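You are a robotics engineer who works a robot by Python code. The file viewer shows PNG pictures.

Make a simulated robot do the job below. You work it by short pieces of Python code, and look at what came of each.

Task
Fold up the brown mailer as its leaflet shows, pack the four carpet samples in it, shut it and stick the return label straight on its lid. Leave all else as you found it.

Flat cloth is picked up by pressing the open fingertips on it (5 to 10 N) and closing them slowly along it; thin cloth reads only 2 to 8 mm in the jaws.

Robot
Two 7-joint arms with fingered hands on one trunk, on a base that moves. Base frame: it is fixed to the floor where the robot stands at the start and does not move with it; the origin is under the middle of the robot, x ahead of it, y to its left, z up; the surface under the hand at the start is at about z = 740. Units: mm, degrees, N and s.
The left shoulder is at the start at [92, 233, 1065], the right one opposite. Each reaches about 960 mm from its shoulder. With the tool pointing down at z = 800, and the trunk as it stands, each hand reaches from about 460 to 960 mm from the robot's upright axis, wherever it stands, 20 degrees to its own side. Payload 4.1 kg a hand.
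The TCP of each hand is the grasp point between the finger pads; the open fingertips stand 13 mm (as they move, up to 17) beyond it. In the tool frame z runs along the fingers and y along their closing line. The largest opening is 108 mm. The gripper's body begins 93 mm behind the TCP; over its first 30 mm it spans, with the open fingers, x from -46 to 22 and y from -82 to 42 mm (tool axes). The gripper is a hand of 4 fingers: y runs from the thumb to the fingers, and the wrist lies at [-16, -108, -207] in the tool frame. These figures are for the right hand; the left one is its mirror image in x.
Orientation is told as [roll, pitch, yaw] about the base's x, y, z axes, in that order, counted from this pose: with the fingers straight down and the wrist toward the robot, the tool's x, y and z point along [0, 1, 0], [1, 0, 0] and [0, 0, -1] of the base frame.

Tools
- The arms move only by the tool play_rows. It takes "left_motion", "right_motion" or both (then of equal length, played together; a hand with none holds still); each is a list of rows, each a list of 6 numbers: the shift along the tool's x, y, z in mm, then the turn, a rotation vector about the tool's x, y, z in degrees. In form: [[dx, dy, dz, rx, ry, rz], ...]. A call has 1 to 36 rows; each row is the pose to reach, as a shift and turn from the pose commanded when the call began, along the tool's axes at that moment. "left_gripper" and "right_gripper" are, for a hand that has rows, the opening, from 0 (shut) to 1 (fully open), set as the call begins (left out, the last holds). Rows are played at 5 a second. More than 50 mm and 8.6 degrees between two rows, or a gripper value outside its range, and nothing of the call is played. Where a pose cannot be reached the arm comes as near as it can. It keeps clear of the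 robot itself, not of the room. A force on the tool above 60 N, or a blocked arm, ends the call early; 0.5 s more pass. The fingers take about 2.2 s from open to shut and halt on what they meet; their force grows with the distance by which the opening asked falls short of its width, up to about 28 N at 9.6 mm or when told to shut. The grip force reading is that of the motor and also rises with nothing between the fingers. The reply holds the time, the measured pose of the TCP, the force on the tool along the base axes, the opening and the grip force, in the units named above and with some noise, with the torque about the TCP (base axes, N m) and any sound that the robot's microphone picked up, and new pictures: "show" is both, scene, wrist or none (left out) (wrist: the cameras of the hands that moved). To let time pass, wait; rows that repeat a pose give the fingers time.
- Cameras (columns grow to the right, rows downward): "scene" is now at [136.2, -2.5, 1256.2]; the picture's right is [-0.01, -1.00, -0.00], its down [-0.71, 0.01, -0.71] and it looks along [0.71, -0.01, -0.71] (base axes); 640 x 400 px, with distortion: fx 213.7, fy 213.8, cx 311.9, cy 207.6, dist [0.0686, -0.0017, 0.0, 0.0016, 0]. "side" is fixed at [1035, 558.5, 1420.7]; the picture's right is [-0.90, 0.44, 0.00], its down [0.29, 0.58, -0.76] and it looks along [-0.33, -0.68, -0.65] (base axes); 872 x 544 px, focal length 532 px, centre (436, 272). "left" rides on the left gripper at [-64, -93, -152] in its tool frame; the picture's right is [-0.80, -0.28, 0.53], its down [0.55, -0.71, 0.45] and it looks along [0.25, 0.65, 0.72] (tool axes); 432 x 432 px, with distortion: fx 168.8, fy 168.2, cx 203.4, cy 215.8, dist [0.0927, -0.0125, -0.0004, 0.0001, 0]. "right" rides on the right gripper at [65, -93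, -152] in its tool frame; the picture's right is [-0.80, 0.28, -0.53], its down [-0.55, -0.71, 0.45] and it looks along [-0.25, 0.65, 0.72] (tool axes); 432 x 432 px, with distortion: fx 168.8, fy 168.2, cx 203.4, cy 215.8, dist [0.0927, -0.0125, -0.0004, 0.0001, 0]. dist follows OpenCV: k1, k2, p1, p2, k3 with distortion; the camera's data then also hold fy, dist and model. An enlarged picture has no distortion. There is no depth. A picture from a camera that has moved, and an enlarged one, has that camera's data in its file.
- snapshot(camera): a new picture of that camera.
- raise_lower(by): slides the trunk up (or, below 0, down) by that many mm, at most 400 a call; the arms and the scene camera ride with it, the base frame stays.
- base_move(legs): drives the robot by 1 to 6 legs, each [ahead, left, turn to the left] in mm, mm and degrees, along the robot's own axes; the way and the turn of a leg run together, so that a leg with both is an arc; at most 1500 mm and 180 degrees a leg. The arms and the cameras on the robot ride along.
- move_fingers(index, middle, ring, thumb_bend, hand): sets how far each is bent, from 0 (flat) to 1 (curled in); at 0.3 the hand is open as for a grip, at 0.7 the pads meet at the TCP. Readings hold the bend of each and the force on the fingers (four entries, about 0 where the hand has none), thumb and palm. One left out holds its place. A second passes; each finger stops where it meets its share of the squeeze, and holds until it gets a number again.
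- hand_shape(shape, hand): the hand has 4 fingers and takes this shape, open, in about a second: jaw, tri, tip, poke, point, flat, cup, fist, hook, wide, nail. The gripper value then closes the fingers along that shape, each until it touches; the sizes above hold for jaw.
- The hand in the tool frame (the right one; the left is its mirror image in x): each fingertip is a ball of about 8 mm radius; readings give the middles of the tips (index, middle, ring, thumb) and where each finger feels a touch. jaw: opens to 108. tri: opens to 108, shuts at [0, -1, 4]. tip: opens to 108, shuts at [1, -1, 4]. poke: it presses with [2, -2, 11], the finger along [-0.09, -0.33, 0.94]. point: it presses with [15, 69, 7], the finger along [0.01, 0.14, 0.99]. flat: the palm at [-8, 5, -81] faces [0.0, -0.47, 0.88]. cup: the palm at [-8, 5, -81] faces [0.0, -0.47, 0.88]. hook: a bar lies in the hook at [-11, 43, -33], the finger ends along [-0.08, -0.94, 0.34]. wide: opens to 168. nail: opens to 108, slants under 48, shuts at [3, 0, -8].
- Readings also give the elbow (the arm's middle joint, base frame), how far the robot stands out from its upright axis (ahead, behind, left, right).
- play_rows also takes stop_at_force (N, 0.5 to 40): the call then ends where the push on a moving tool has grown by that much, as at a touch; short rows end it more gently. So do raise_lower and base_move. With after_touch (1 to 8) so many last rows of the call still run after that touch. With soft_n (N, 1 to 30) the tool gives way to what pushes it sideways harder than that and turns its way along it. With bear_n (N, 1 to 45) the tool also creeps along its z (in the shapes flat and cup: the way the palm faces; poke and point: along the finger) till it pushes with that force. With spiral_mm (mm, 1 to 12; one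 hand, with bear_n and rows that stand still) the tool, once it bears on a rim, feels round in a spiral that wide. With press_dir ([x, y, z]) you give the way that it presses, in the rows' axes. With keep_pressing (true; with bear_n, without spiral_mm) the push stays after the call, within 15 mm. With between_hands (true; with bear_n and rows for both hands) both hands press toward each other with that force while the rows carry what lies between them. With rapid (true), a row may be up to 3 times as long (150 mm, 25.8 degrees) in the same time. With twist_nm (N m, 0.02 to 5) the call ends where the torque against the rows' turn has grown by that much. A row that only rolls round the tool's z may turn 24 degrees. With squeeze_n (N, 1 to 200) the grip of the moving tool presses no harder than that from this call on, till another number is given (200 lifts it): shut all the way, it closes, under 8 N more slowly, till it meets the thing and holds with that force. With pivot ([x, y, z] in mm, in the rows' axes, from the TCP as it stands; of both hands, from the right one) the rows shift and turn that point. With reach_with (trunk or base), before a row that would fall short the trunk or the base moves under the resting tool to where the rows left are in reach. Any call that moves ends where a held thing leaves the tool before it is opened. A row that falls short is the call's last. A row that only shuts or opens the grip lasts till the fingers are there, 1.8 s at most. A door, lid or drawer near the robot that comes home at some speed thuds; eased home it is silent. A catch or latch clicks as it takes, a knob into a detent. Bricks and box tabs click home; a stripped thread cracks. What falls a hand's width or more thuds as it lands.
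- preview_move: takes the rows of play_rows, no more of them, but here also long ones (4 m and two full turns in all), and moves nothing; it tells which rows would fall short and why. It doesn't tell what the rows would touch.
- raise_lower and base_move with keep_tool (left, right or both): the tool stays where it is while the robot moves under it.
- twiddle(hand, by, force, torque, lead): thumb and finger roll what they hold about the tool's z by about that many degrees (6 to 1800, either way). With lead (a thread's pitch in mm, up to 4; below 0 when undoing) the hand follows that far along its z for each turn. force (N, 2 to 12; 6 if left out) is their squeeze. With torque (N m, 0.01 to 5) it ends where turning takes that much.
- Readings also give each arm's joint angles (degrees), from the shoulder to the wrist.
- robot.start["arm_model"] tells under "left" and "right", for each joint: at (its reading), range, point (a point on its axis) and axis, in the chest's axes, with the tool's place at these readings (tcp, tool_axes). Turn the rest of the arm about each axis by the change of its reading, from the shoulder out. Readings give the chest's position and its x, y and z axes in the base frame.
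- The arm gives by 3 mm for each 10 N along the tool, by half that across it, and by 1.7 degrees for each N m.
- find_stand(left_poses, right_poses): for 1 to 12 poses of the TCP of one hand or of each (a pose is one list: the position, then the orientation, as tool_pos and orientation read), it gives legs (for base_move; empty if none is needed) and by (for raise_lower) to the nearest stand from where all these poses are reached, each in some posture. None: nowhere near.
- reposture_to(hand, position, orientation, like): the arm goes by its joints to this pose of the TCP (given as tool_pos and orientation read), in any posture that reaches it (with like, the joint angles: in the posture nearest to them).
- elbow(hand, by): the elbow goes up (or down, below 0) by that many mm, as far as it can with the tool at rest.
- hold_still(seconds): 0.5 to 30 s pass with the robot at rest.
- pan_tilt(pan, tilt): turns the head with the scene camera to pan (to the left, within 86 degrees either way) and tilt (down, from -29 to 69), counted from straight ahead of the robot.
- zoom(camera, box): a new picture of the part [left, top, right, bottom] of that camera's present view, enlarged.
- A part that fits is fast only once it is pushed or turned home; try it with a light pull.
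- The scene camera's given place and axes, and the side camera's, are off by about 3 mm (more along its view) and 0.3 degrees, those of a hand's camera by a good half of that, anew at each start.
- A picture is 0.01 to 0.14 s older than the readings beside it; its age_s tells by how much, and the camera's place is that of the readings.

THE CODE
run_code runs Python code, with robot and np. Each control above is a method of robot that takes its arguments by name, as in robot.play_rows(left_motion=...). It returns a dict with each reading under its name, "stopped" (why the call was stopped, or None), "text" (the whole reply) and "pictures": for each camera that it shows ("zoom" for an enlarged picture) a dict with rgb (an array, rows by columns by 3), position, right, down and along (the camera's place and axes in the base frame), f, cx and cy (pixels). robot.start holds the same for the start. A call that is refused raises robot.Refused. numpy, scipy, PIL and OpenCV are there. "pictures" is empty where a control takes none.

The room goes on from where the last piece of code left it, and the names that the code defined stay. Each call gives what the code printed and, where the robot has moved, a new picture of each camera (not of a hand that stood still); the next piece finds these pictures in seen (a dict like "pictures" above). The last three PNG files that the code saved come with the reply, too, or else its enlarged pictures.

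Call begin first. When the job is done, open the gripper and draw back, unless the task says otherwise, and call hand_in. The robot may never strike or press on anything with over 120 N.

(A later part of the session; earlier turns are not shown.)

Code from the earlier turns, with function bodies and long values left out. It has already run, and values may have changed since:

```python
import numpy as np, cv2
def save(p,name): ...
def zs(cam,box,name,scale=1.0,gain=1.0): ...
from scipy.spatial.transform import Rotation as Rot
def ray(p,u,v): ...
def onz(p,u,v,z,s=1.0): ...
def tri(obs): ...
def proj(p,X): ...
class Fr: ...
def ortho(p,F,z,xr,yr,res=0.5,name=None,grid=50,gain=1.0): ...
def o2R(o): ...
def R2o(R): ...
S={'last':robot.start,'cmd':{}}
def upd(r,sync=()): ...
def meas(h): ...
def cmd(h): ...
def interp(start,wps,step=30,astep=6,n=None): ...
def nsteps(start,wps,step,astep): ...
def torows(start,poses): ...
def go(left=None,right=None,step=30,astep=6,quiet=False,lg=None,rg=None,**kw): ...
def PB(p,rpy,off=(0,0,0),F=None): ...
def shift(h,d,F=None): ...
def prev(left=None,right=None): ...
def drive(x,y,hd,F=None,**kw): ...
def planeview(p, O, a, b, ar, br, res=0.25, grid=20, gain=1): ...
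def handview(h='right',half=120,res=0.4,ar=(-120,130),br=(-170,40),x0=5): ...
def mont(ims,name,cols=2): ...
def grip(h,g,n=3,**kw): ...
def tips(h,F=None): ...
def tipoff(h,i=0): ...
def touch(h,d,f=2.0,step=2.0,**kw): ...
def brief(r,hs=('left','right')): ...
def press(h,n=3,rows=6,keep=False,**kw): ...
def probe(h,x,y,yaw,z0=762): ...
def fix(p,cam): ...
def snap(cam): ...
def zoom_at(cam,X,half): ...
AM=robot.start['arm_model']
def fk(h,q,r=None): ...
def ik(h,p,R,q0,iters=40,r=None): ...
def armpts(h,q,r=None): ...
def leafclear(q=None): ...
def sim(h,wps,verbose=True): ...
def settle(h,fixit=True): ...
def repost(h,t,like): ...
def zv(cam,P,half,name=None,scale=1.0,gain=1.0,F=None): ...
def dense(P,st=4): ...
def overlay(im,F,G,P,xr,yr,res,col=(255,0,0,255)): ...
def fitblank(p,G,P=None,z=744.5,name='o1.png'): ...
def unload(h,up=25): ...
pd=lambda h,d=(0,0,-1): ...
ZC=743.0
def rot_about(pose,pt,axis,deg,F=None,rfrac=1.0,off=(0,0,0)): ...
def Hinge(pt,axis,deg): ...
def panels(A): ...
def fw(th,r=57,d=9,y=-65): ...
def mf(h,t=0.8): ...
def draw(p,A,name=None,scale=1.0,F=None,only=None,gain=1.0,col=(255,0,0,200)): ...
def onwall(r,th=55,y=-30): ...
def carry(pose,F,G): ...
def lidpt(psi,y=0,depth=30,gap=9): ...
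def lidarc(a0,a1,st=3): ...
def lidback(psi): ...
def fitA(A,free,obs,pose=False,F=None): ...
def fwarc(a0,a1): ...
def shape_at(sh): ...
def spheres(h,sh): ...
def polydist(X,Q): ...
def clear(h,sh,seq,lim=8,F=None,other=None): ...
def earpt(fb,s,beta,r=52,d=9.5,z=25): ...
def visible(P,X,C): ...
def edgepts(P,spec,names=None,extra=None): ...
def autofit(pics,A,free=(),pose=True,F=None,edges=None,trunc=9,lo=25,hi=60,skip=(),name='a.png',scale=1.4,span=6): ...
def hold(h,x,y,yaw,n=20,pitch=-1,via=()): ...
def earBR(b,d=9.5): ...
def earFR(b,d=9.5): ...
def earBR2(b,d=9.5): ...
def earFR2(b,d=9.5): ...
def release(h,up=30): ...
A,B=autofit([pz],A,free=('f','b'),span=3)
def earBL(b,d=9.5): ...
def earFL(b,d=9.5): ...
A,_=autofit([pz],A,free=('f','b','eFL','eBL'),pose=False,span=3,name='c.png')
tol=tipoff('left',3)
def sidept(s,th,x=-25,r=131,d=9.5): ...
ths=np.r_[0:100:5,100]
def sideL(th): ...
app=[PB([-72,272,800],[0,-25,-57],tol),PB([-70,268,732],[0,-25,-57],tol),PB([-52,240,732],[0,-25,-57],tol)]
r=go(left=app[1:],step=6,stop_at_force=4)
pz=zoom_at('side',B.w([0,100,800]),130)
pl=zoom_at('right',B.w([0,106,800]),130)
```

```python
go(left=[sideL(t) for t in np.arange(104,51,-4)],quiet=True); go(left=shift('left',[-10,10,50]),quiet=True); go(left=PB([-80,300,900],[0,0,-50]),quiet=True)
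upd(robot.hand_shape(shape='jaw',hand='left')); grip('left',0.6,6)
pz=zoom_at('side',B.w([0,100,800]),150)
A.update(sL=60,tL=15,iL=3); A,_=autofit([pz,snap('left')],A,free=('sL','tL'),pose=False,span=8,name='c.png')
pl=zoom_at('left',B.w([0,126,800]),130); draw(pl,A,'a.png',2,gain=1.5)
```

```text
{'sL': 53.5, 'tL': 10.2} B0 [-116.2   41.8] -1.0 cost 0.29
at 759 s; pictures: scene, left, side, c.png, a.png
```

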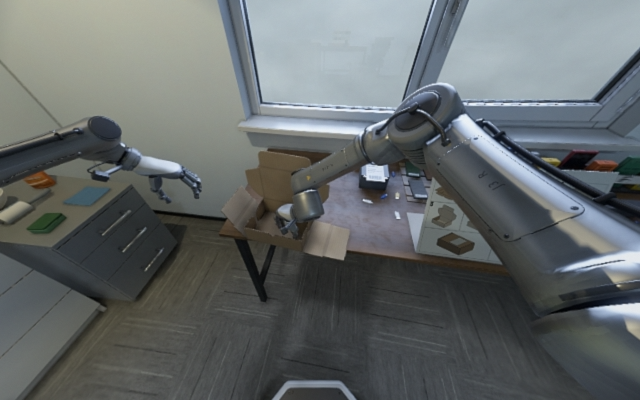

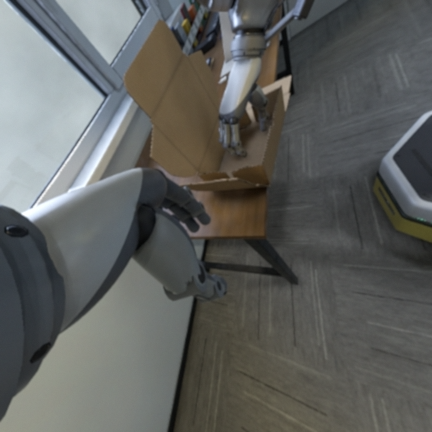

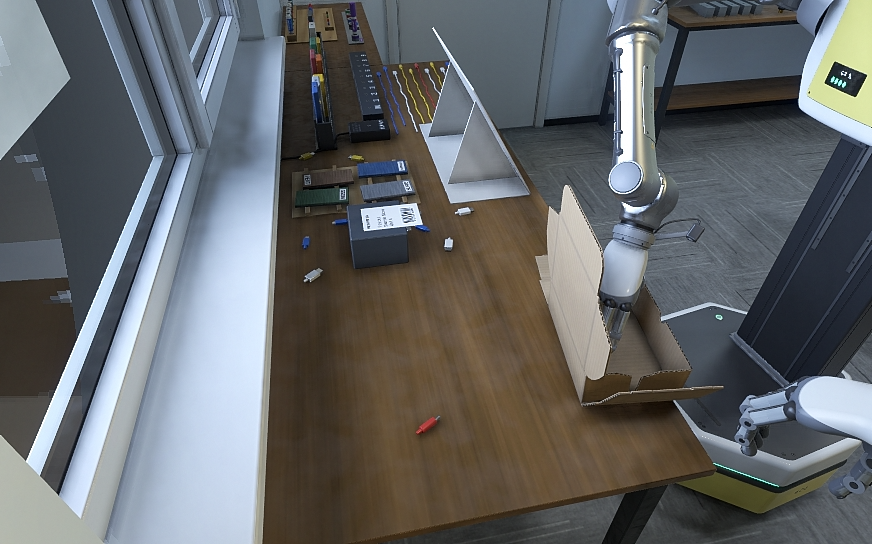

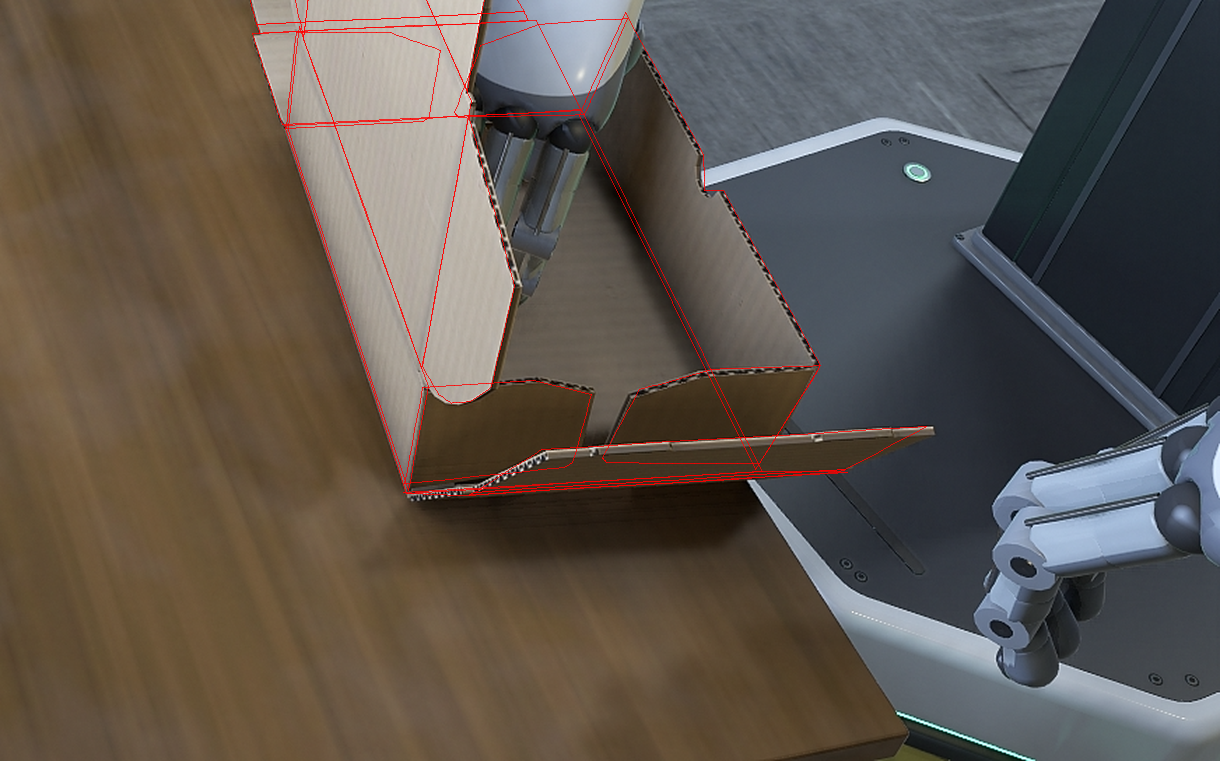

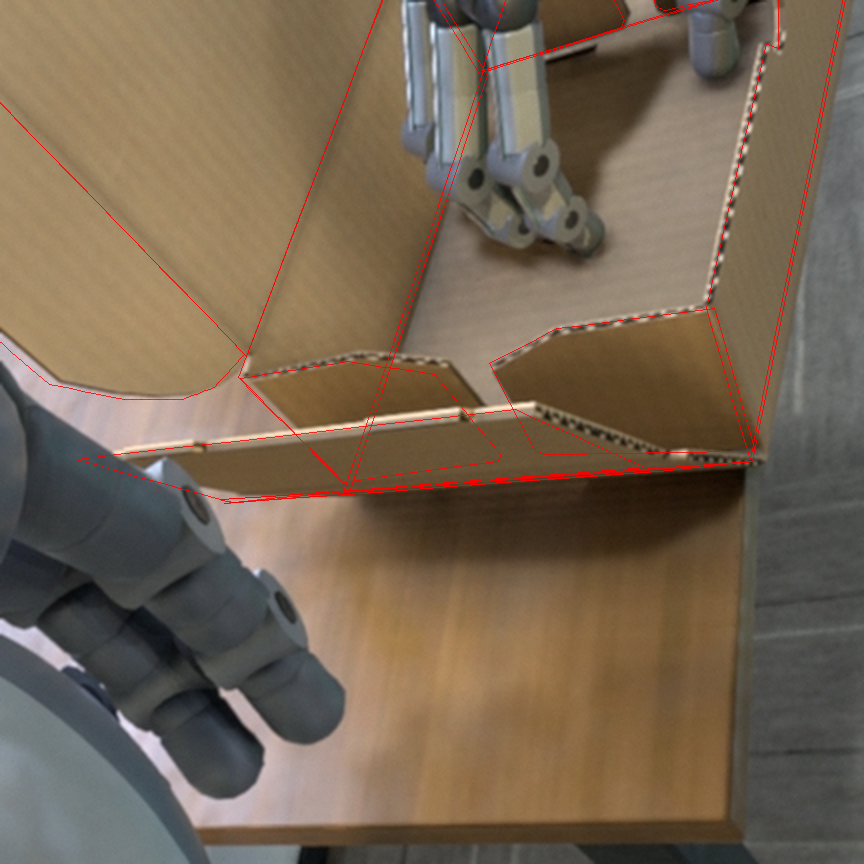

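```python
release('right'); go(right=[PB([-20,-28,860],[0,0,56]),PB([-90,-280,880],[0,0,40])],quiet=True)
upd(robot.hand_shape(shape='nail',hand='right')); grip('right',0.42,8); tor=tipoff('right',3)
hl=PB([-12,20,755],[0,0,-60])
via=[PB([-50,200,930],[0,0,-60]),PB([-25,25,930],[0,0,-60])]
clear('left',('jaw',0.6),[(p,A) for p in interp(cmd('left'),via+[hl],15)])
def sideR(th): return PB(sidept(-1,th,x=-52,r=np.interp(th,[0,20],[128,128.5])),[0,np.interp(th,[0,20,90],[-25,-25,0]),np.interp(th,[10,70],[35,58])],tor)
app=[PB([-95,-266,800],[0,-25,35],tor),PB([-92,-264,732],[0,-25,35],tor),PB([-52,-236.5,732],[0,-25,35],tor)]
ths=np.r_[0:106:5]
clear('right','nail',[(sideR(t),{**A,'sR':min(t,90),'tR':2*max(0,t-90)}) for t in ths],other=(('jaw',0.6),hl))
sim('right',app+[sideR(t) for t in ths]); print(prev(right=app+[sideR(t) for t in ths]).split('\n')[0])
```

```text
clear: base/i3:-2@31, base/m3:-3@31, base/r3:2@31, base/t3:-1@31, table/i3:2@31, table/m3:2@31, table/r3:6@31, table/t3:4@31
  clear: iR/i3:6@0, iR/t2:-3@0, iR/t3:1@20, table/t2:-18@0, table/t3:-18@0
sim right q [  48   17  -35   94 -142   81 -167] err 28.3 11.2 leaf 229
right hand would fall short: row 1, 2, 3, 4, 5, 6, 7 (row 1: joint 5, 7 at its end (1 is at the shoulder); short by 15.0 mm and 5.0 degrees; another posture of the arm reaches the last pose; with reach_with the robot looks for a place from which the rows are in reach)
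at 771 s; pictures: scene, right, side
```

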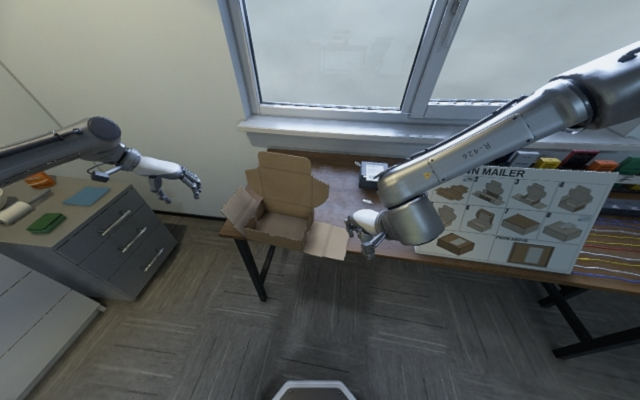

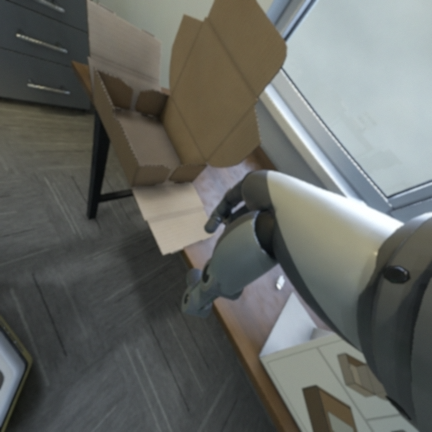

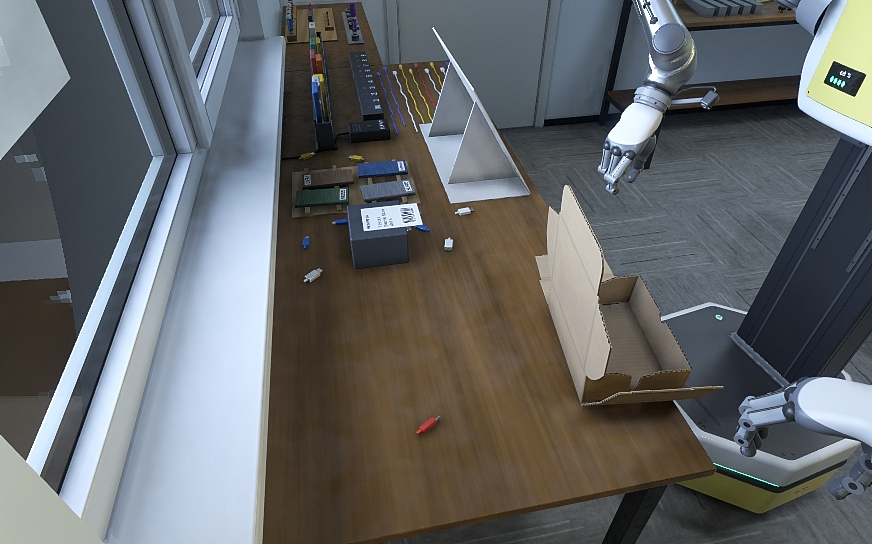

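```python
tests=[PB([-150,-280,1050],[0,0,40]),app[0],app[2],sideR(50),sideR(100),PB([-20,-70,860],[0,0,90]),PB([-20,-104,770],[0,0,90])]
q=np.array([60,60,-60,110,80,-50,0.])
for t in tests:
    q,e,a=ik('right',*t,q,100); print(q.round(),round(e,1),round(a,1),leafclear(q))
```

```text
[ 60.  60. -60. 110.  86. -50.  29.] 235.8 26.4 149
[ 60.  60. -60. 110.  71. -50.  35.] 207.2 31.5 170
[ 60.  60. -60. 110.  71. -50.  35.] 235.6 30.9 171
[ 38.  42. -63. 124.  13. -61.  55.] 0.0 0.0 267
[ 56.  29. -65. 111.  38. -72.  46.] 0.0 0.0 245
[ 69.  36. -74. 103.  71. -49.   8.] 0.0 0.0 244
[ 61.  36. -78. 100.  65. -42.   4.] 0.1 0.0 216
at 771 s; pictures: none, as the robot has not moved
```

```python
def ik(h,p,R,q0,iters=40,r=None):
    q=np.array(q0,float); rg=np.array(AM[h]['range'])
    for it in range(iters):
        pp,RR,Pj,A_=fk(h,q,r)
        e=np.r_[(p-pp)/300,Rot.from_matrix(R@RR.T).as_rotvec()]
        if np.linalg.norm(e)<2e-3: break
        J=np.vstack([np.cross(A_,pp-Pj).T/300,A_.T]); w=np.ones(7)
        for _ in range(3):
            Jw=J*w; dq=w*(Jw.T@np.linalg.solve(Jw@Jw.T+(1e-3+0.1*e@e)*np.eye(6),e))
            qn=q+np.degrees(dq); hit=((qn<rg[:,0]+2)&(dq<0))|((qn>rg[:,1]-2)&(dq>0))
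            if not (hit&(w>0)).any(): break
            w[hit]=0
        dq=np.degrees(dq); dq*=min(1,10/max(1e-6,np.abs(dq).max()))
        q=np.clip(q+dq,rg[:,0]+2,rg[:,1]-2)
    return q,np.linalg.norm(e[:3])*300,np.degrees(np.linalg.norm(e[3:]))
q=np.array([55,45,-65,115,50,-60,30.]); Q=[]
for t in tests:
    q,e,a=ik('right',*t,q,100); Q.append(q); print(q.round(),round(e,1),round(a,1),leafclear(q))
```

```text
[  68.   38.  -35.  115.   77. -110.   53.] 151.7 20.6 272
[  5.  30. -46. 129. -16. -60.  45.] 0.0 0.0 279
[  7.  25. -46. 112. -18. -48.  47.] 0.0 0.0 251
[ 28.  33. -50. 124.  14. -67.  38.] 0.3 0.0 274
[ 48.  21. -53. 110.  33. -80.  36.] 0.1 0.0 245
[ 55.  27. -53. 102.  63. -68.  -1.] 0.0 0.0 234
[ 47.  29. -56.  99.  59. -61.  -7.] 0.1 0.0 216
at 771 s; pictures: none, as the robot has not moved
```

```python
th_=PB([-30,-300,1120],[0,-30,40])
sim('right',[PB([-60,-300,950],[0,-10,40]),th_]); print(prev(right=[PB([-60,-300,950],[0,-10,40]),th_]).split('\n')[0])
q=Q[3]
for t in interp(sideR(50),[th_],40,10): q,e,a=ik('right',*t,q)
print(q,e,a,leafclear(q)); qflip=q
```

```text
sim right q [ 127   85 -113  139 -142   41  -88] err 0.0 0.0 leaf 295
every row is in reach
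[  40.7   15.6   -1.7  141.6   29.1 -108.7   18.3] 41.63173563904528 2.354879444755103 252
at 771 s; pictures: scene, side
```

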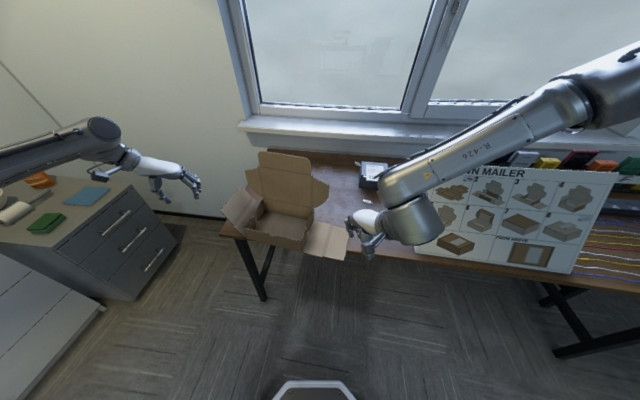

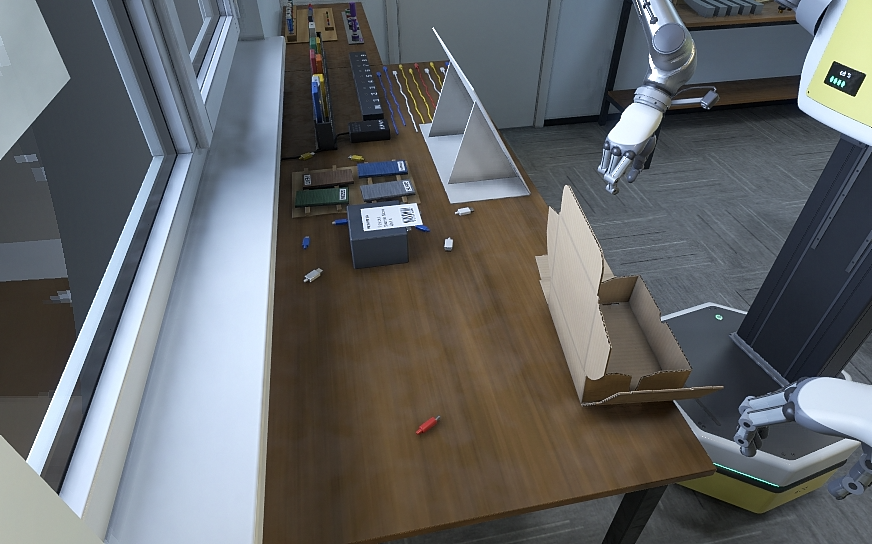

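```python
th_=PB([40,-270,1110],[0,-25,40])
q,e,a=ik('right',*th_,[75,70,-60,115,70,-55,30],200); print(q,e,a,leafclear(q)); qflip=q
for t in interp(th_,[PB([-60,-280,950],[0,-15,40]),app[0],app[2],sideR(50),sideR(100)],40,10): q,e,a=ik('right',*t,q)
print(q,e,a)
sim('right',[PB([-40,-290,980],[0,-10,40]),th_])
```

```text
[ 62.5  72.6 -54.8 137.1  36.5 -59.9  68.8] 0.03369977585725108 0.006201744057792715 311
[ 111.    26.9 -136.1  105.7   10.7  -20.7  128.7] 0.04090090070370341 0.006226474573909756
sim right q [ 127   74 -119  122 -134   30  -94] err 0.0 0.0 leaf 296
at 771 s; pictures: none, as the robot has not moved
```

```python
go(right=[PB([-40,-290,980],[0,-10,40]),th_]); settle('right',False)
repost('right',th_,qflip)
pre=[PB([-60,-280,950],[0,-15,40])]
print(prev(right=pre+app+[sideR(t) for t in ths]).split('\n')[0])
```

```text
right B [  38.7 -269.  1109.8] rpyB [  0.1 -24.8  39.6] F [-0.7 -0.8  0.4] w 45.3 ff [0.0, 0.0, 0.0, 0.0, 0.1, 0.0] q [ 128   74 -119  123 -134   31  -93]
right B [  39.9 -270.3 1108.8] rpyB [ -0.1 -24.9  39.8] F [-0.3  0.3 -0.3] w 45.3 ff [0.0, 0.0, 0.1, 0.1, 0.0, 0.1] q [ 63  73 -55 138  37 -61  69]
every row is in reach
at 779 s; pictures: scene, right, side
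```

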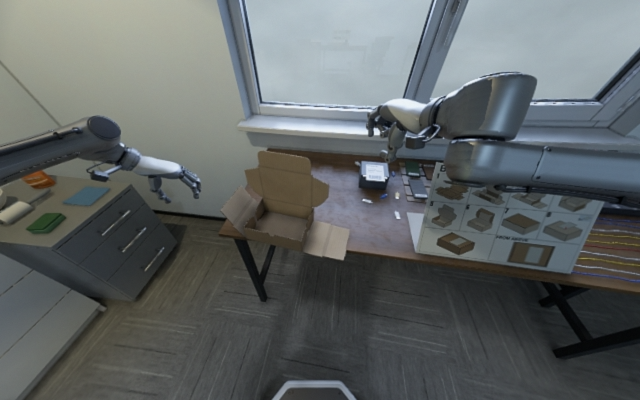

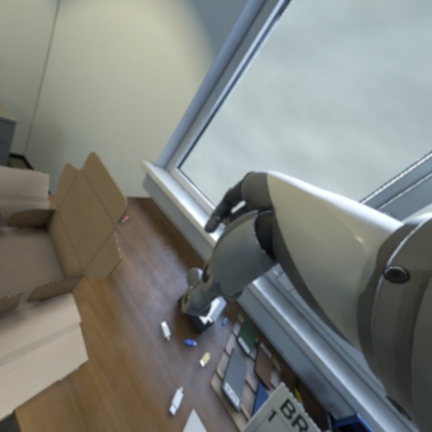

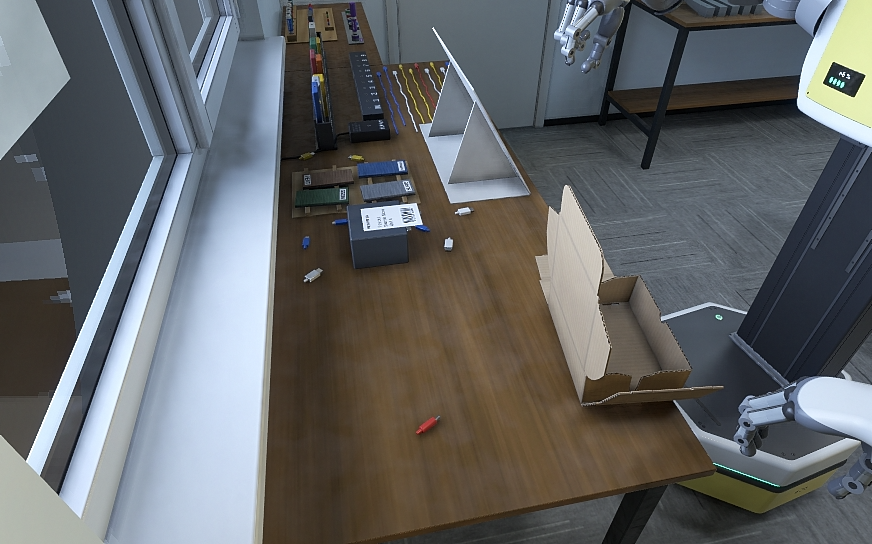

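```python
def sideR(th): return PB(sidept(-1,th,x=-57,r=np.interp(th,[0,20],[130,129])),[0,np.interp(th,[0,20,90],[-25,-25,0]),np.interp(th,[10,70],[42,75])],tor)
app=[PB([-92,-270,800],[0,-25,42],tor),PB([-88,-267,732],[0,-25,42],tor),PB([-57,-238.5,732],[0,-25,42],tor)]
clear('right','nail',[(sideR(t),{**A,'sR':min(t,90),'tR':2*max(0,t-90)}) for t in ths],other=(('jaw',0.6),hl))
hold('left',-12,20,-60,20,pitch=0,via=via)
go(right=pre+app[:1]); print(leafclear()); settle('right'); r=go(right=app[1:],step=6,stop_at_force=4); print(tips('right')[[0,3]],leafclear())
zv('right',[-50,-240,741],70,'a.png',1.5)
```

```text
clear: iR/i3:6@0, iR/t2:1@0, iR/t3:2@21, table/t2:-18@0, table/t3:-18@0
sim left q [ 59  51 -70  96  90 -46 -28] err 0.0 0.0 leaf 999
left B [-13.2  17.  755. ] rpyB [  0.1  -0.2 -60.2] F [-1.   1.6 20.5] w 65.5 ff [3.9, 7.3, 0.0, 0.0, 9.0, 0.1] q [ 55  49 -68  94  88 -45 -30]
right B [ -66.8 -248.8  803.7] rpyB [ -0.1 -25.   42.2] F [-0.5 -0.1  0.2] w 45.3 ff [0.0, 0.0, 0.1, 0.0, 0.1, 0.1] q [  71   55 -124  126  -31  -64  124]
268
right B [ -37.1 -213.4  740.8] rpyB [ -0.1 -25.   42.2] F [-0.3  0.3  0.3] w 46.5 ff [0.0, 0.1, 0.0, 0.0, 0.1, 0.0] q [  67   47 -121  112  -31  -60  128]
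[[ -19.3 -197.2  760.4]
 [ -59.7 -235.9  736.1]] 244
at 800 s; pictures: scene, right, left, side, a.png
```

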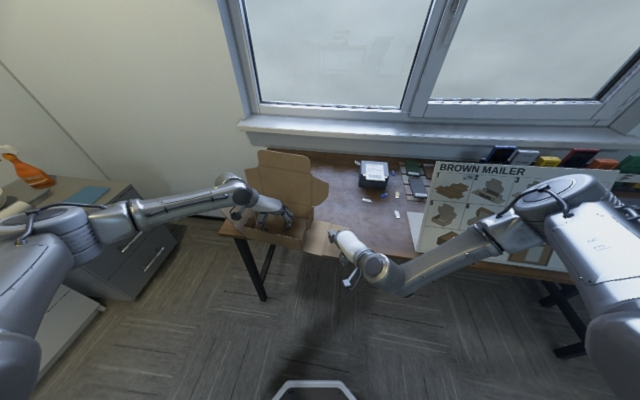

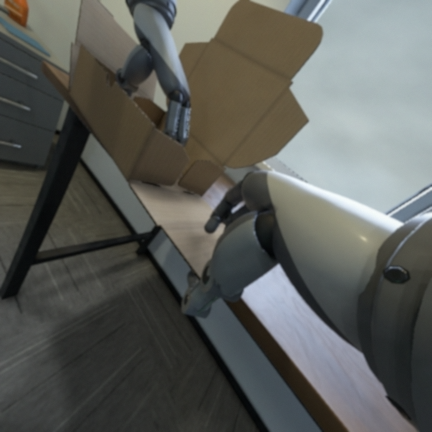

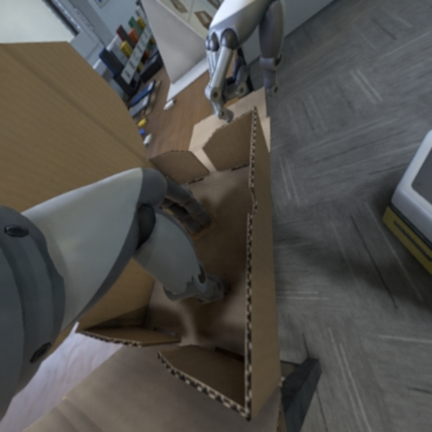

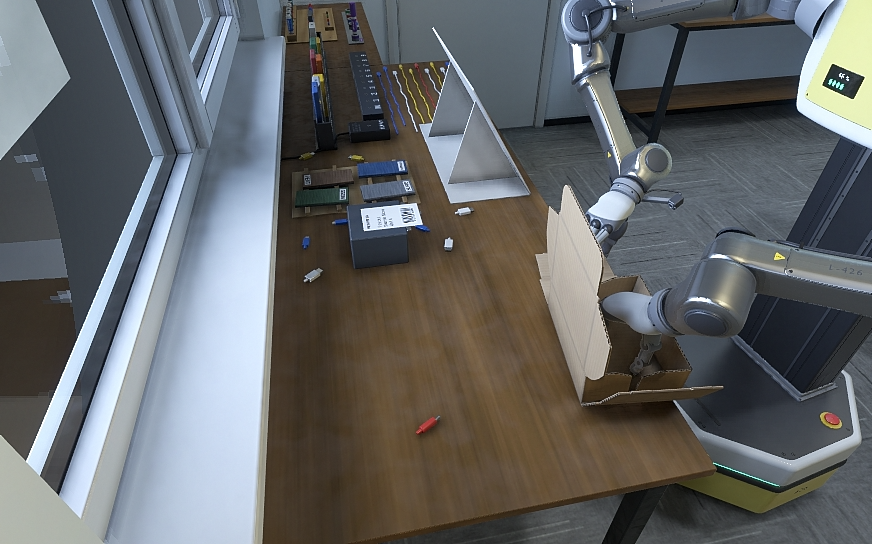

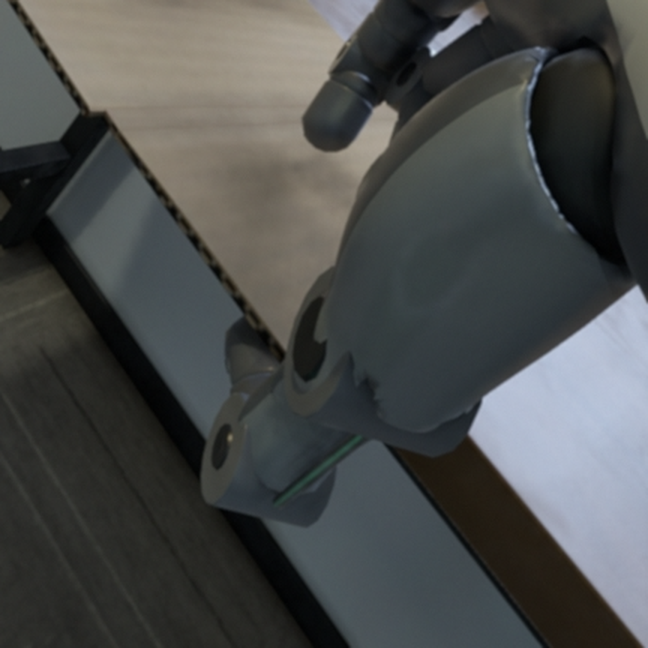

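```python
upd(robot.hold_still(seconds=0.5),('right',))
for a0,a1 in ((4,32),(36,64),(68,92),(96,106)):
    go(right=[sideR(t) for t in np.arange(a0,a1+1,4)],quiet=True); print(a1,mf('right'),S['last']['right_finger forces'],S['last']['right_joint angles'])
pl=snap('left'); draw(pl,{**A,'sR':90,'tR':28},'a.png',2,gain=1.5)
go(right=[sideR(t) for t in np.arange(100,51,-4)],quiet=True); go(right=shift('right',[-10,-10,50]),quiet=True); go(right=PB([-80,-290,900],[0,0,60]),quiet=True)
upd(robot.hand_shape(shape='jaw',hand='right'))
A.update(sR=54,tR=8,iR=3); pl=zoom_at('left',B.w([0,-126,800]),130); pr=snap('right'); A,_=autofit([pl,pr],A,free=('sR','tR'),pose=False,span=5,name='c.png',scale=2)
```

```text
32 [-0.2 -0.8 -0.5] [0.0, 0.0, 0.0, 0.0, 1.0, 0.0] [78.2, 52.1, -121.9, 116.9, -27.9, -44.2, 124.6]
64 [-0.1 -0.6 -1. ] [0.0, 0.1, 0.0, 0.0, 0.8, 0.0] [95.1, 46.2, -126.1, 112.0, -15.2, -19.8, 118.8]
92 [ 0.5 -0.5  0.2] [0.0, 0.0, 0.0, 0.0, 0.8, 0.1] [107.8, 32.4, -132.9, 104.7, -0.7, -10.3, 120.1]
106 [ 0.3 -2.3  0.1] [0.0, 0.1, 0.0, 0.0, 1.9, 0.0] [108.0, 28.5, -132.3, 101.0, 2.0, -9.3, 120.3]
{'sR': 49.6, 'tR': 16.9} B0 [-116.2   41.8] -1.0 cost 0.36
at 816 s; pictures: scene, right, side, a.png, c.png
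```

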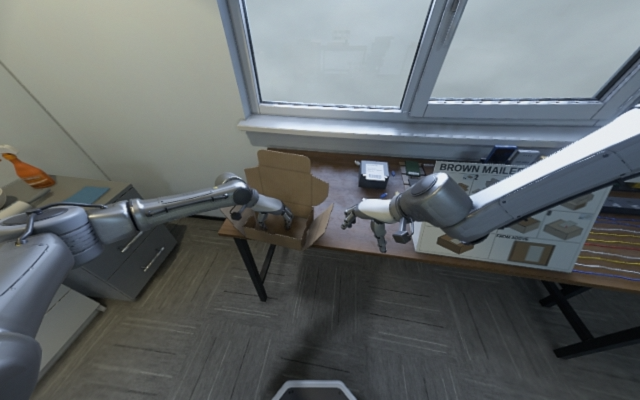

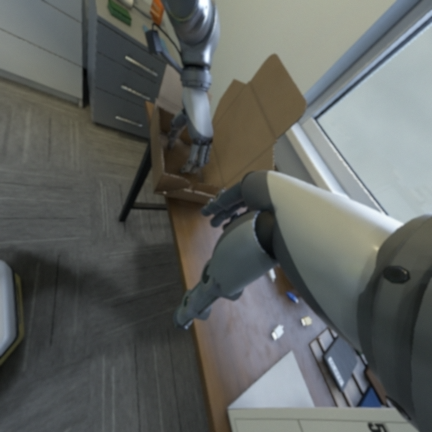

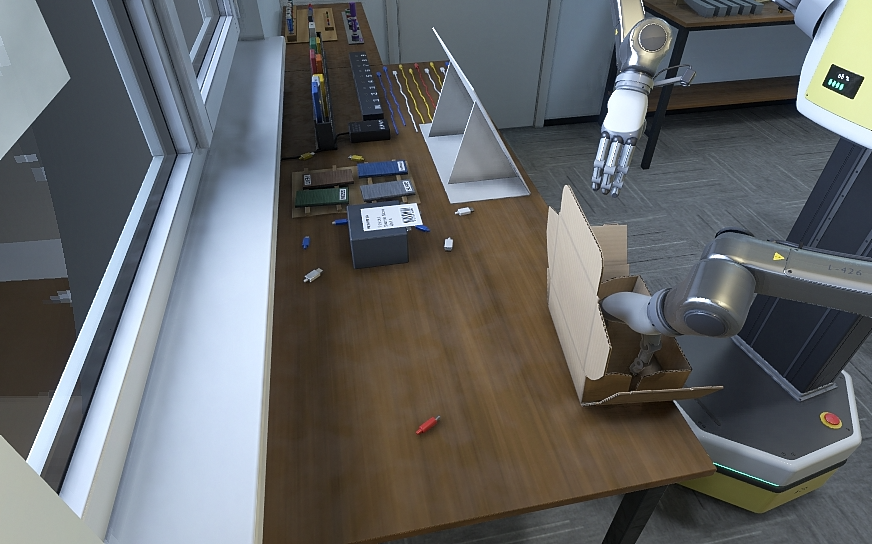

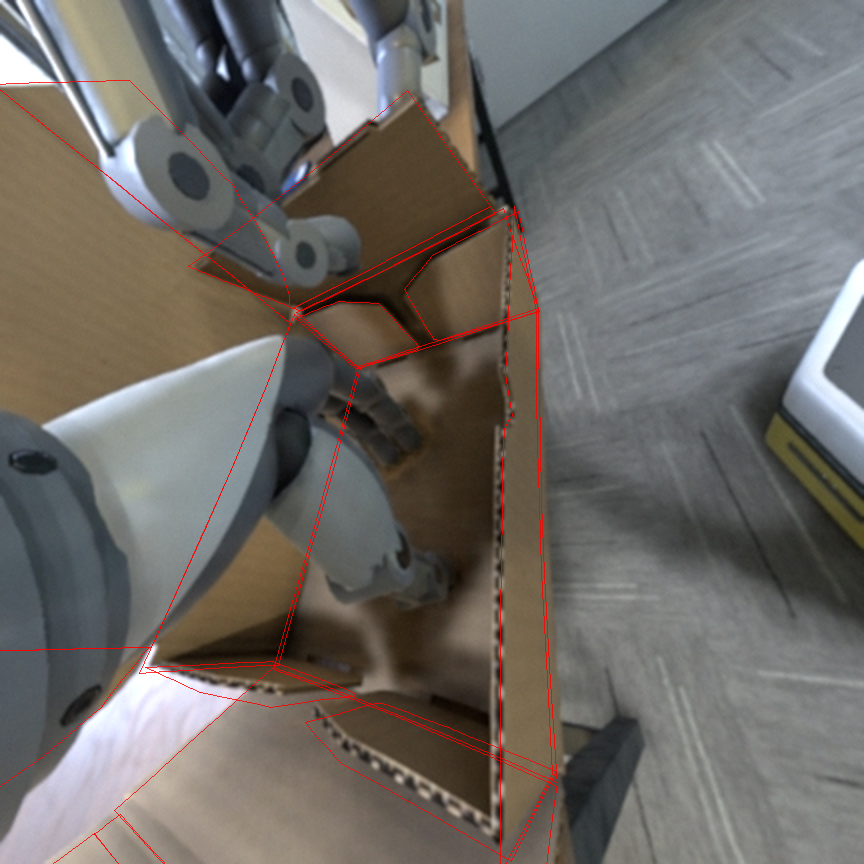

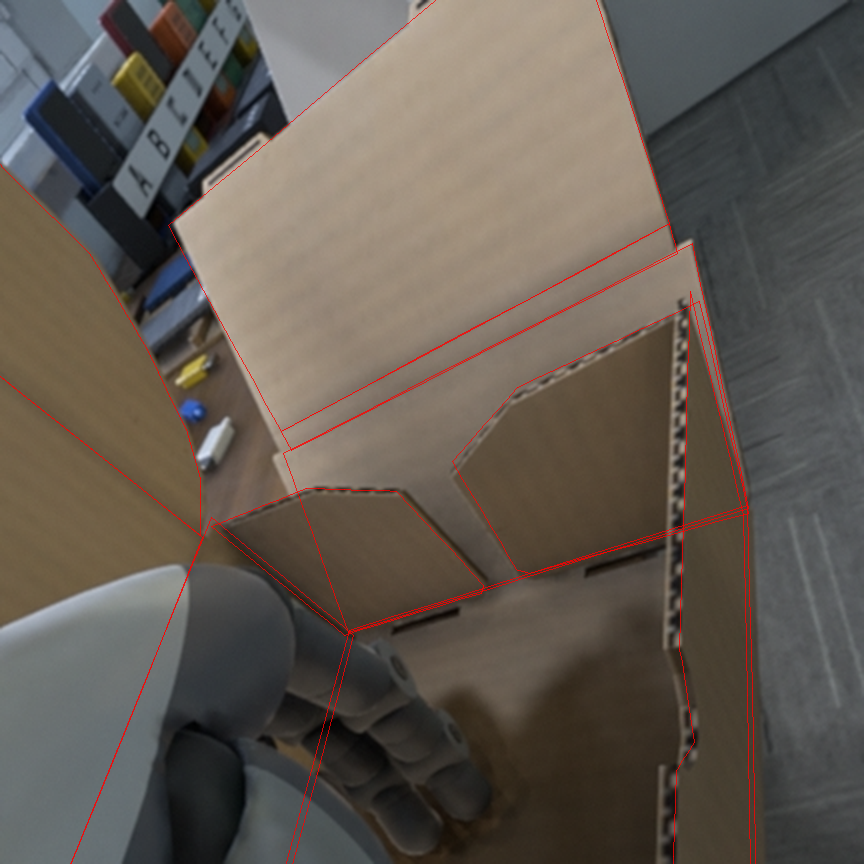

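```python
def jawpose(s,f,t=None,w=None,pitch=None,x=-10,yaw=90):
    # f,t: (|y|,height) of finger and thumb tips
    f=np.array(f,float)
    if t is not None:
        d=np.array(t,float)-f; w=np.linalg.norm(d)-15.2; pitch=np.degrees(np.arctan2(d[1],d[0]))
    R=B.R@o2R([0,pitch,-s*yaw]); off=np.array([0,7.5+w/2,4])
    return (B.w([x,s*f[0],ZC+f[1]])-R@off,R),w/108
def innerpt(phi,rho=52,d=9.5):
    m=np.radians(phi); return (106-rho*np.sin(m)+d*np.cos(m),70+rho*np.cos(m)+d*np.sin(m))
def planinner(s):
    seq=[]
    for th in (58,66,74,82):
        p=sidept(1,th,r=118,d=14); seq.append((jawpose(s,(p[1],p[2]-ZC),w=57,pitch=-15)[0],(min(th-5,90),14)))
    for phi in (0,15,30,45,60,75,90):
        seq.append((jawpose(s,innerpt(phi,np.interp(phi,[0,45],[48,52])),w=57,pitch=np.interp(phi,[45,85],[-15,-20]))[0],(90 if phi>20 else 82,max(phi,14))))
    for z,phi in ((70,100),(60,111),(50,121),(40,131)):
        pt=np.interp(z,[40,80],[-5,-20]); seq.append((jawpose(s,(118-72.2*np.cos(np.radians(pt))+np.interp(z,[40,80],[4,3]),z),w=57,pitch=pt)[0],(90,phi)))
    return seq
def AA(c,st): return {**A,'s'+c:st[0],'t'+c:min(st[1],90),'i'+c:max(0,st[1]-90)}
seq=planinner(-1)
for hl,g in ((cmd('left'),0.6),(PB([-12,48,755],[0,0,-62]),0.5),(PB([-12,55,755],[0,0,-70]),0.4)):
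    clear('left',('jaw',g),[(hl,A)]); clear('right',('jaw',0.53),[(p,AA('R',st)) for p,st in seq],other=(('jaw',g),hl))
sim('right',[p for p,_ in seq]); print(prev(right=[p for p,_ in seq]).split('\n')[0])
for p,st in seq:
    print(st,B.l(p[0]+p[1]@np.array([0,36,4]))-[0,0,ZC],B.l(p[0]+p[1]@np.array([0,-36.2,3]))-[0,0,ZC])
```

```text
clear: base/i3:-2@0, base/m3:-2@0, base/r3:2@0, base/t3:-1@0, table/i3:3@0, table/m3:2@0, table/r3:7@0, table/t3:3@0
  clear: iR/i1:6@0, iR/i2:-7@4, iR/i3:-7@4, iR/m1:7@0, iR/m2:-9@1, iR/m3:-9@4, iR/r2:-8@4, iR/r3:-8@4, otherhand/m1:-6@14, otherhand/m2:-7@14, otherhand/m3:-7@14, otherhand/r1:4@14, otherhand/r2:-1@14, otherhand/r3:-1@14, sR/t3:6@11
  clear: base/i3:-2@0, base/m3:-3@0, base/r3:2@0, base/t3:-1@0, eFL/t1:3@0, eFL/t2:6@0, eFL/t3:7@0, table/i3:2@0, table/m3:2@0, table/r3:6@0, table/t3:4@0
  clear: iR/i1:6@0, iR/i2:-7@4, iR/i3:-7@4, iR/m1:7@0, iR/m2:-9@1, iR/m3:-9@4, iR/r2:-8@4, iR/r3:-8@4, sR/t3:6@11
  clear: base/i3:-2@0, base/m3:-2@0, base/r3:2@0, base/t3:-1@0, eFL/t1:-4@0, eFL/t2:-1@0, eFL/t3:3@0, table/i3:2@0, table/m3:2@0, table/r3:6@0, table/t3:4@0
  clear: iR/i1:6@0, iR/i2:-7@4, iR/i3:-7@4, iR/m1:7@0, iR/m2:-9@1, iR/m3:-9@4, iR/r2:-8@4, iR/r3:-8@4, sR/t3:6@11
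sim right q [  85   35 -119   84  -13    8  102] err 0.5 0.0 leaf 149
every row is in reach
(53, 14) [ -10.  -182.9   92.7] [ -10.  -252.9   74.9]
(61, 14) [ -10.  -169.3  102.1] [ -10.  -239.3   84.4]
(69, 14) [ -10.  -154.5  109.6] [ -10.  -224.5   91.8]
(77, 14) [ -10.  -138.8  114.9] [ -10.  -208.8   97.2]
(82, 14) [ -10.  -115.5  118. ] [ -10.  -185.5  100.3]
(82, 15) [ -10.  -102.4  120.1] [ -10.  -172.4  102.4]
(90, 30) [-10.  -88.9 118.6] [ -10.  -158.9  100.9]
(90, 45) [-10.  -75.9 113.5] [ -10.  -145.9   95.8]
(90, 60) [-10.  -65.7 104.2] [ -10.  -135.1   84.2]
(90, 75) [-10.  -58.2  92.6] [ -10.  -126.9   70.4]
(90, 90) [-10.  -54.   79.5] [ -10.  -122.2   55.7]
(90, 100) [-10.  -51.9  70. ] [ -10.  -121.5   50.8]
(90, 111) [-10. -51.  60.] [ -10.  -121.7   45.3]
(90, 121) [-10.  -50.4  50. ] [ -10.  -121.9   40. ]
(90, 131) [-10.  -50.1  40. ] [ -10.  -122.1   34.7]
at 816 s; pictures: scene, side
```

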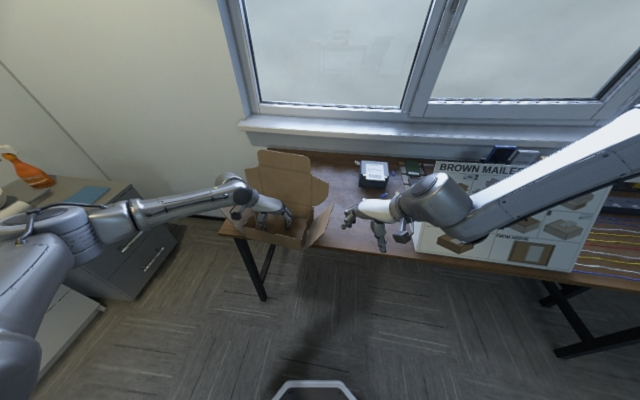

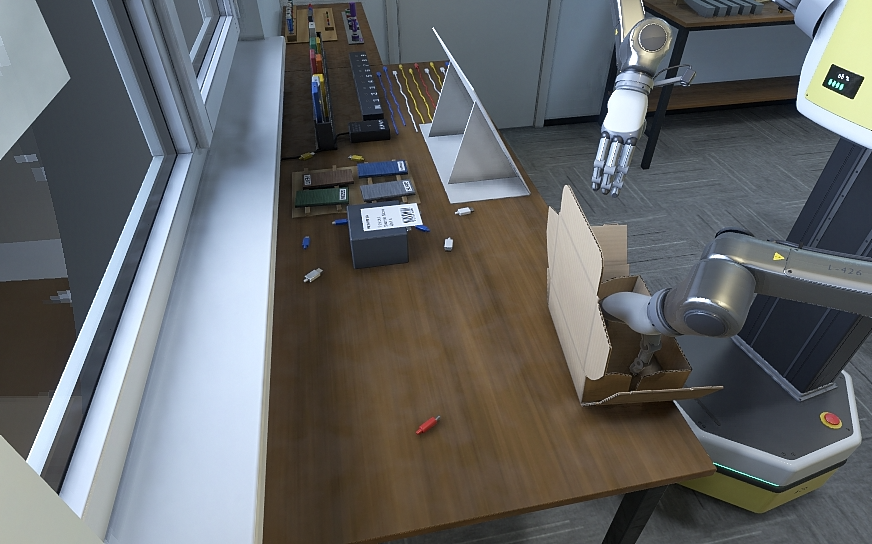

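```python
def planinner(s,w=51):
    seq=[]; sep=w+15.2
    for th in (50,58,66,74,82):
        p=sidept(1,th,r=118,d=18); seq.append((jawpose(s,(p[1],p[2]-ZC),w=w,pitch=-12)[0],(max(52,th-7),14)))
    for phi in (0,15,30,45,60,75,90):
        seq.append((jawpose(s,innerpt(phi,np.interp(phi,[0,45,90],[47,52,49]),np.interp(phi,[0,60],[12,9.5])),w=w,pitch=np.interp(phi,[45,85],[-12,-20]))[0],(90 if phi>20 else 82,max(phi,14))))
    for z,phi in ((70,101),(60,112),(50,122),(40,132)):
        pt=np.interp(z,[40,80],[-5,-20]); seq.append((jawpose(s,(119.5-sep*np.cos(np.radians(pt)),z),w=w,pitch=pt)[0],(90,phi)))
    return seq
seq=planinner(-1)
release('left',15); grip('left',0.5,5)
go(left=PB([-10,43,772],[0,0,-62]),quiet=True); settle('left'); go(left=PB([-10,43,757.5],[0,0,-62]),step=10,quiet=True); r=press('left',20,12,keep=True,press_dir=pd('left')); brief(r,['left'])
grip('right',51/108,6)
app=[PB([-10,-290,870],[0,-12,90]),seq[0][0]]
clear('right',('jaw',0.47),[(p,A) for p in interp(cmd('right'),app,10)]); sim('right',app)
clear('right',('jaw',0.47),[(p,AA('R',st)) for p,st in seq],other=(('jaw',0.5),))
```

```text
left B [ -8.8  41.1 755.6] rpyB [  0.4   0.  -61.9] F [-4.3  1.4 21.9] w 54.6 ff [10.2, 3.7, 0.0, 0.0, 7.8, 0.0] q [ 55  49 -66  91  93 -48 -37]
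  clear: iR/i1:8@15, iR/i2:8@15, iR/m1:-3@15, iR/m2:-3@15, iR/r1:5@15, iR/r2:4@15
sim right q [  75   59 -109  101  -14   11   86] err 0.1 0.0 leaf 148
  clear: iR/i1:4@1, iR/i2:-6@5, iR/i3:-6@5, iR/m1:-4@0, iR/m2:-8@2, iR/m3:-7@5, iR/r1:3@0, iR/r2:-8@1, iR/r3:-7@5, sR/t3:4@11, tR/t3:6@11
at 831 s; pictures: scene, right, left, side
```

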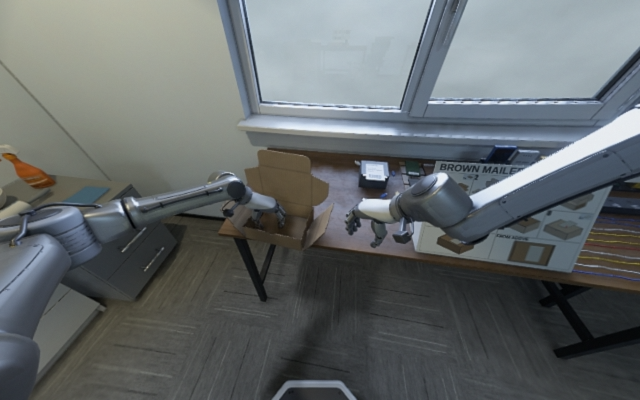

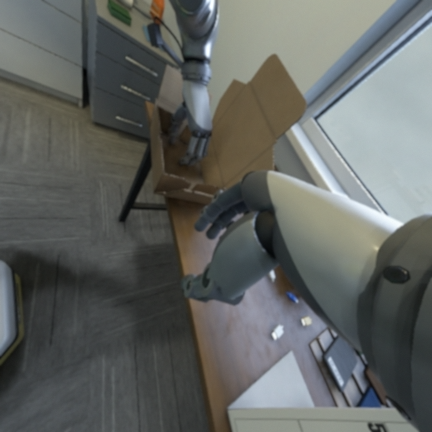

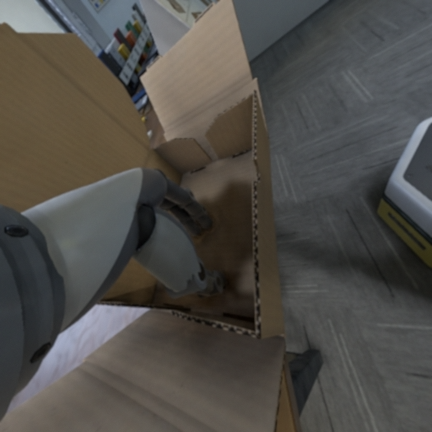

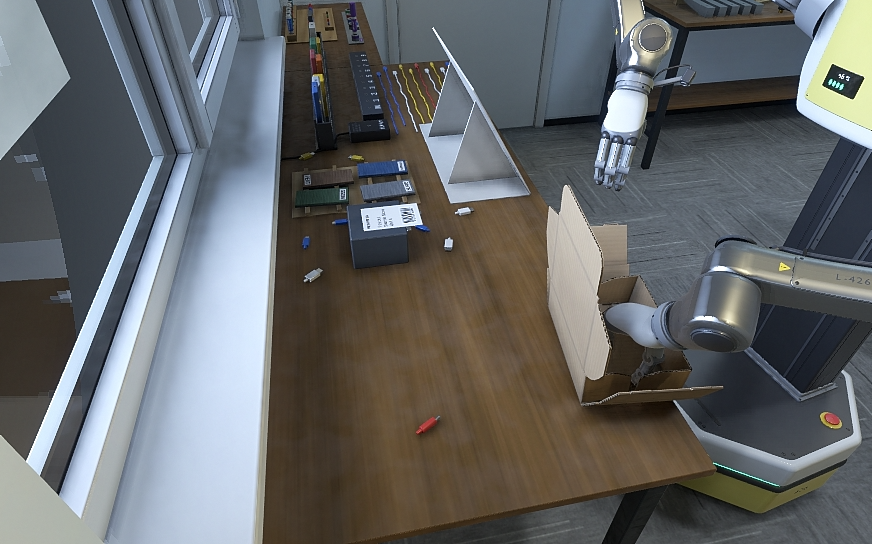

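```python
pre=jawpose(-1,(225,85),w=51,pitch=-12)[0]
go(right=[app[0],pre]); print(leafclear()); settle('right')
for i0,i1 in ((0,5),(5,9),(9,12)):
    go(right=[p for p,_ in seq[i0:i1]],step=5,quiet=True); print(seq[i1-1][1],mf('right'),S['last']['right_finger forces'],tips('right')[[1,3]].ravel(),leafclear())
pl=snap('left'); draw(pl,AA('R',(90,90)),'a.png',2,gain=1.5)
pr=snap('right'); draw(pr,AA('R',(90,90)),'b.png',2,gain=1.5)
```

```text
right B [ -12.9 -259.   821.6] rpyB [  0.2 -12.1  89.7] F [ 0.  -0.6  0.6] w 51.1 ff [0.0, 0.0, 0.0, 0.0, 0.0, 0.0] q [  75   64 -109  104  -12   11   83]
148
(75, 14) [ 0.3 -0.8  0.2] [0.0, 0.2, 0.0, 0.0, 0.1, 0.0] [  -0.3 -140.9  858.9   -6.3 -207.7  846. ] 191
(90, 45) [-0.1 -2.1  1.1] [1.2, 0.9, 0.1, 0.0, 0.0, 0.0] [   1.   -75.4  862.1   -5.9 -142.   847.8] 234
(90, 90) [-0.6  0.1  2. ] [0.1, 1.7, 0.1, 0.1, 0.1, 0.0] [   4.4  -55.7  826.1   -3.  -119.6  803.7] 206
at 848 s; pictures: scene, right, side, a.png, b.png
```

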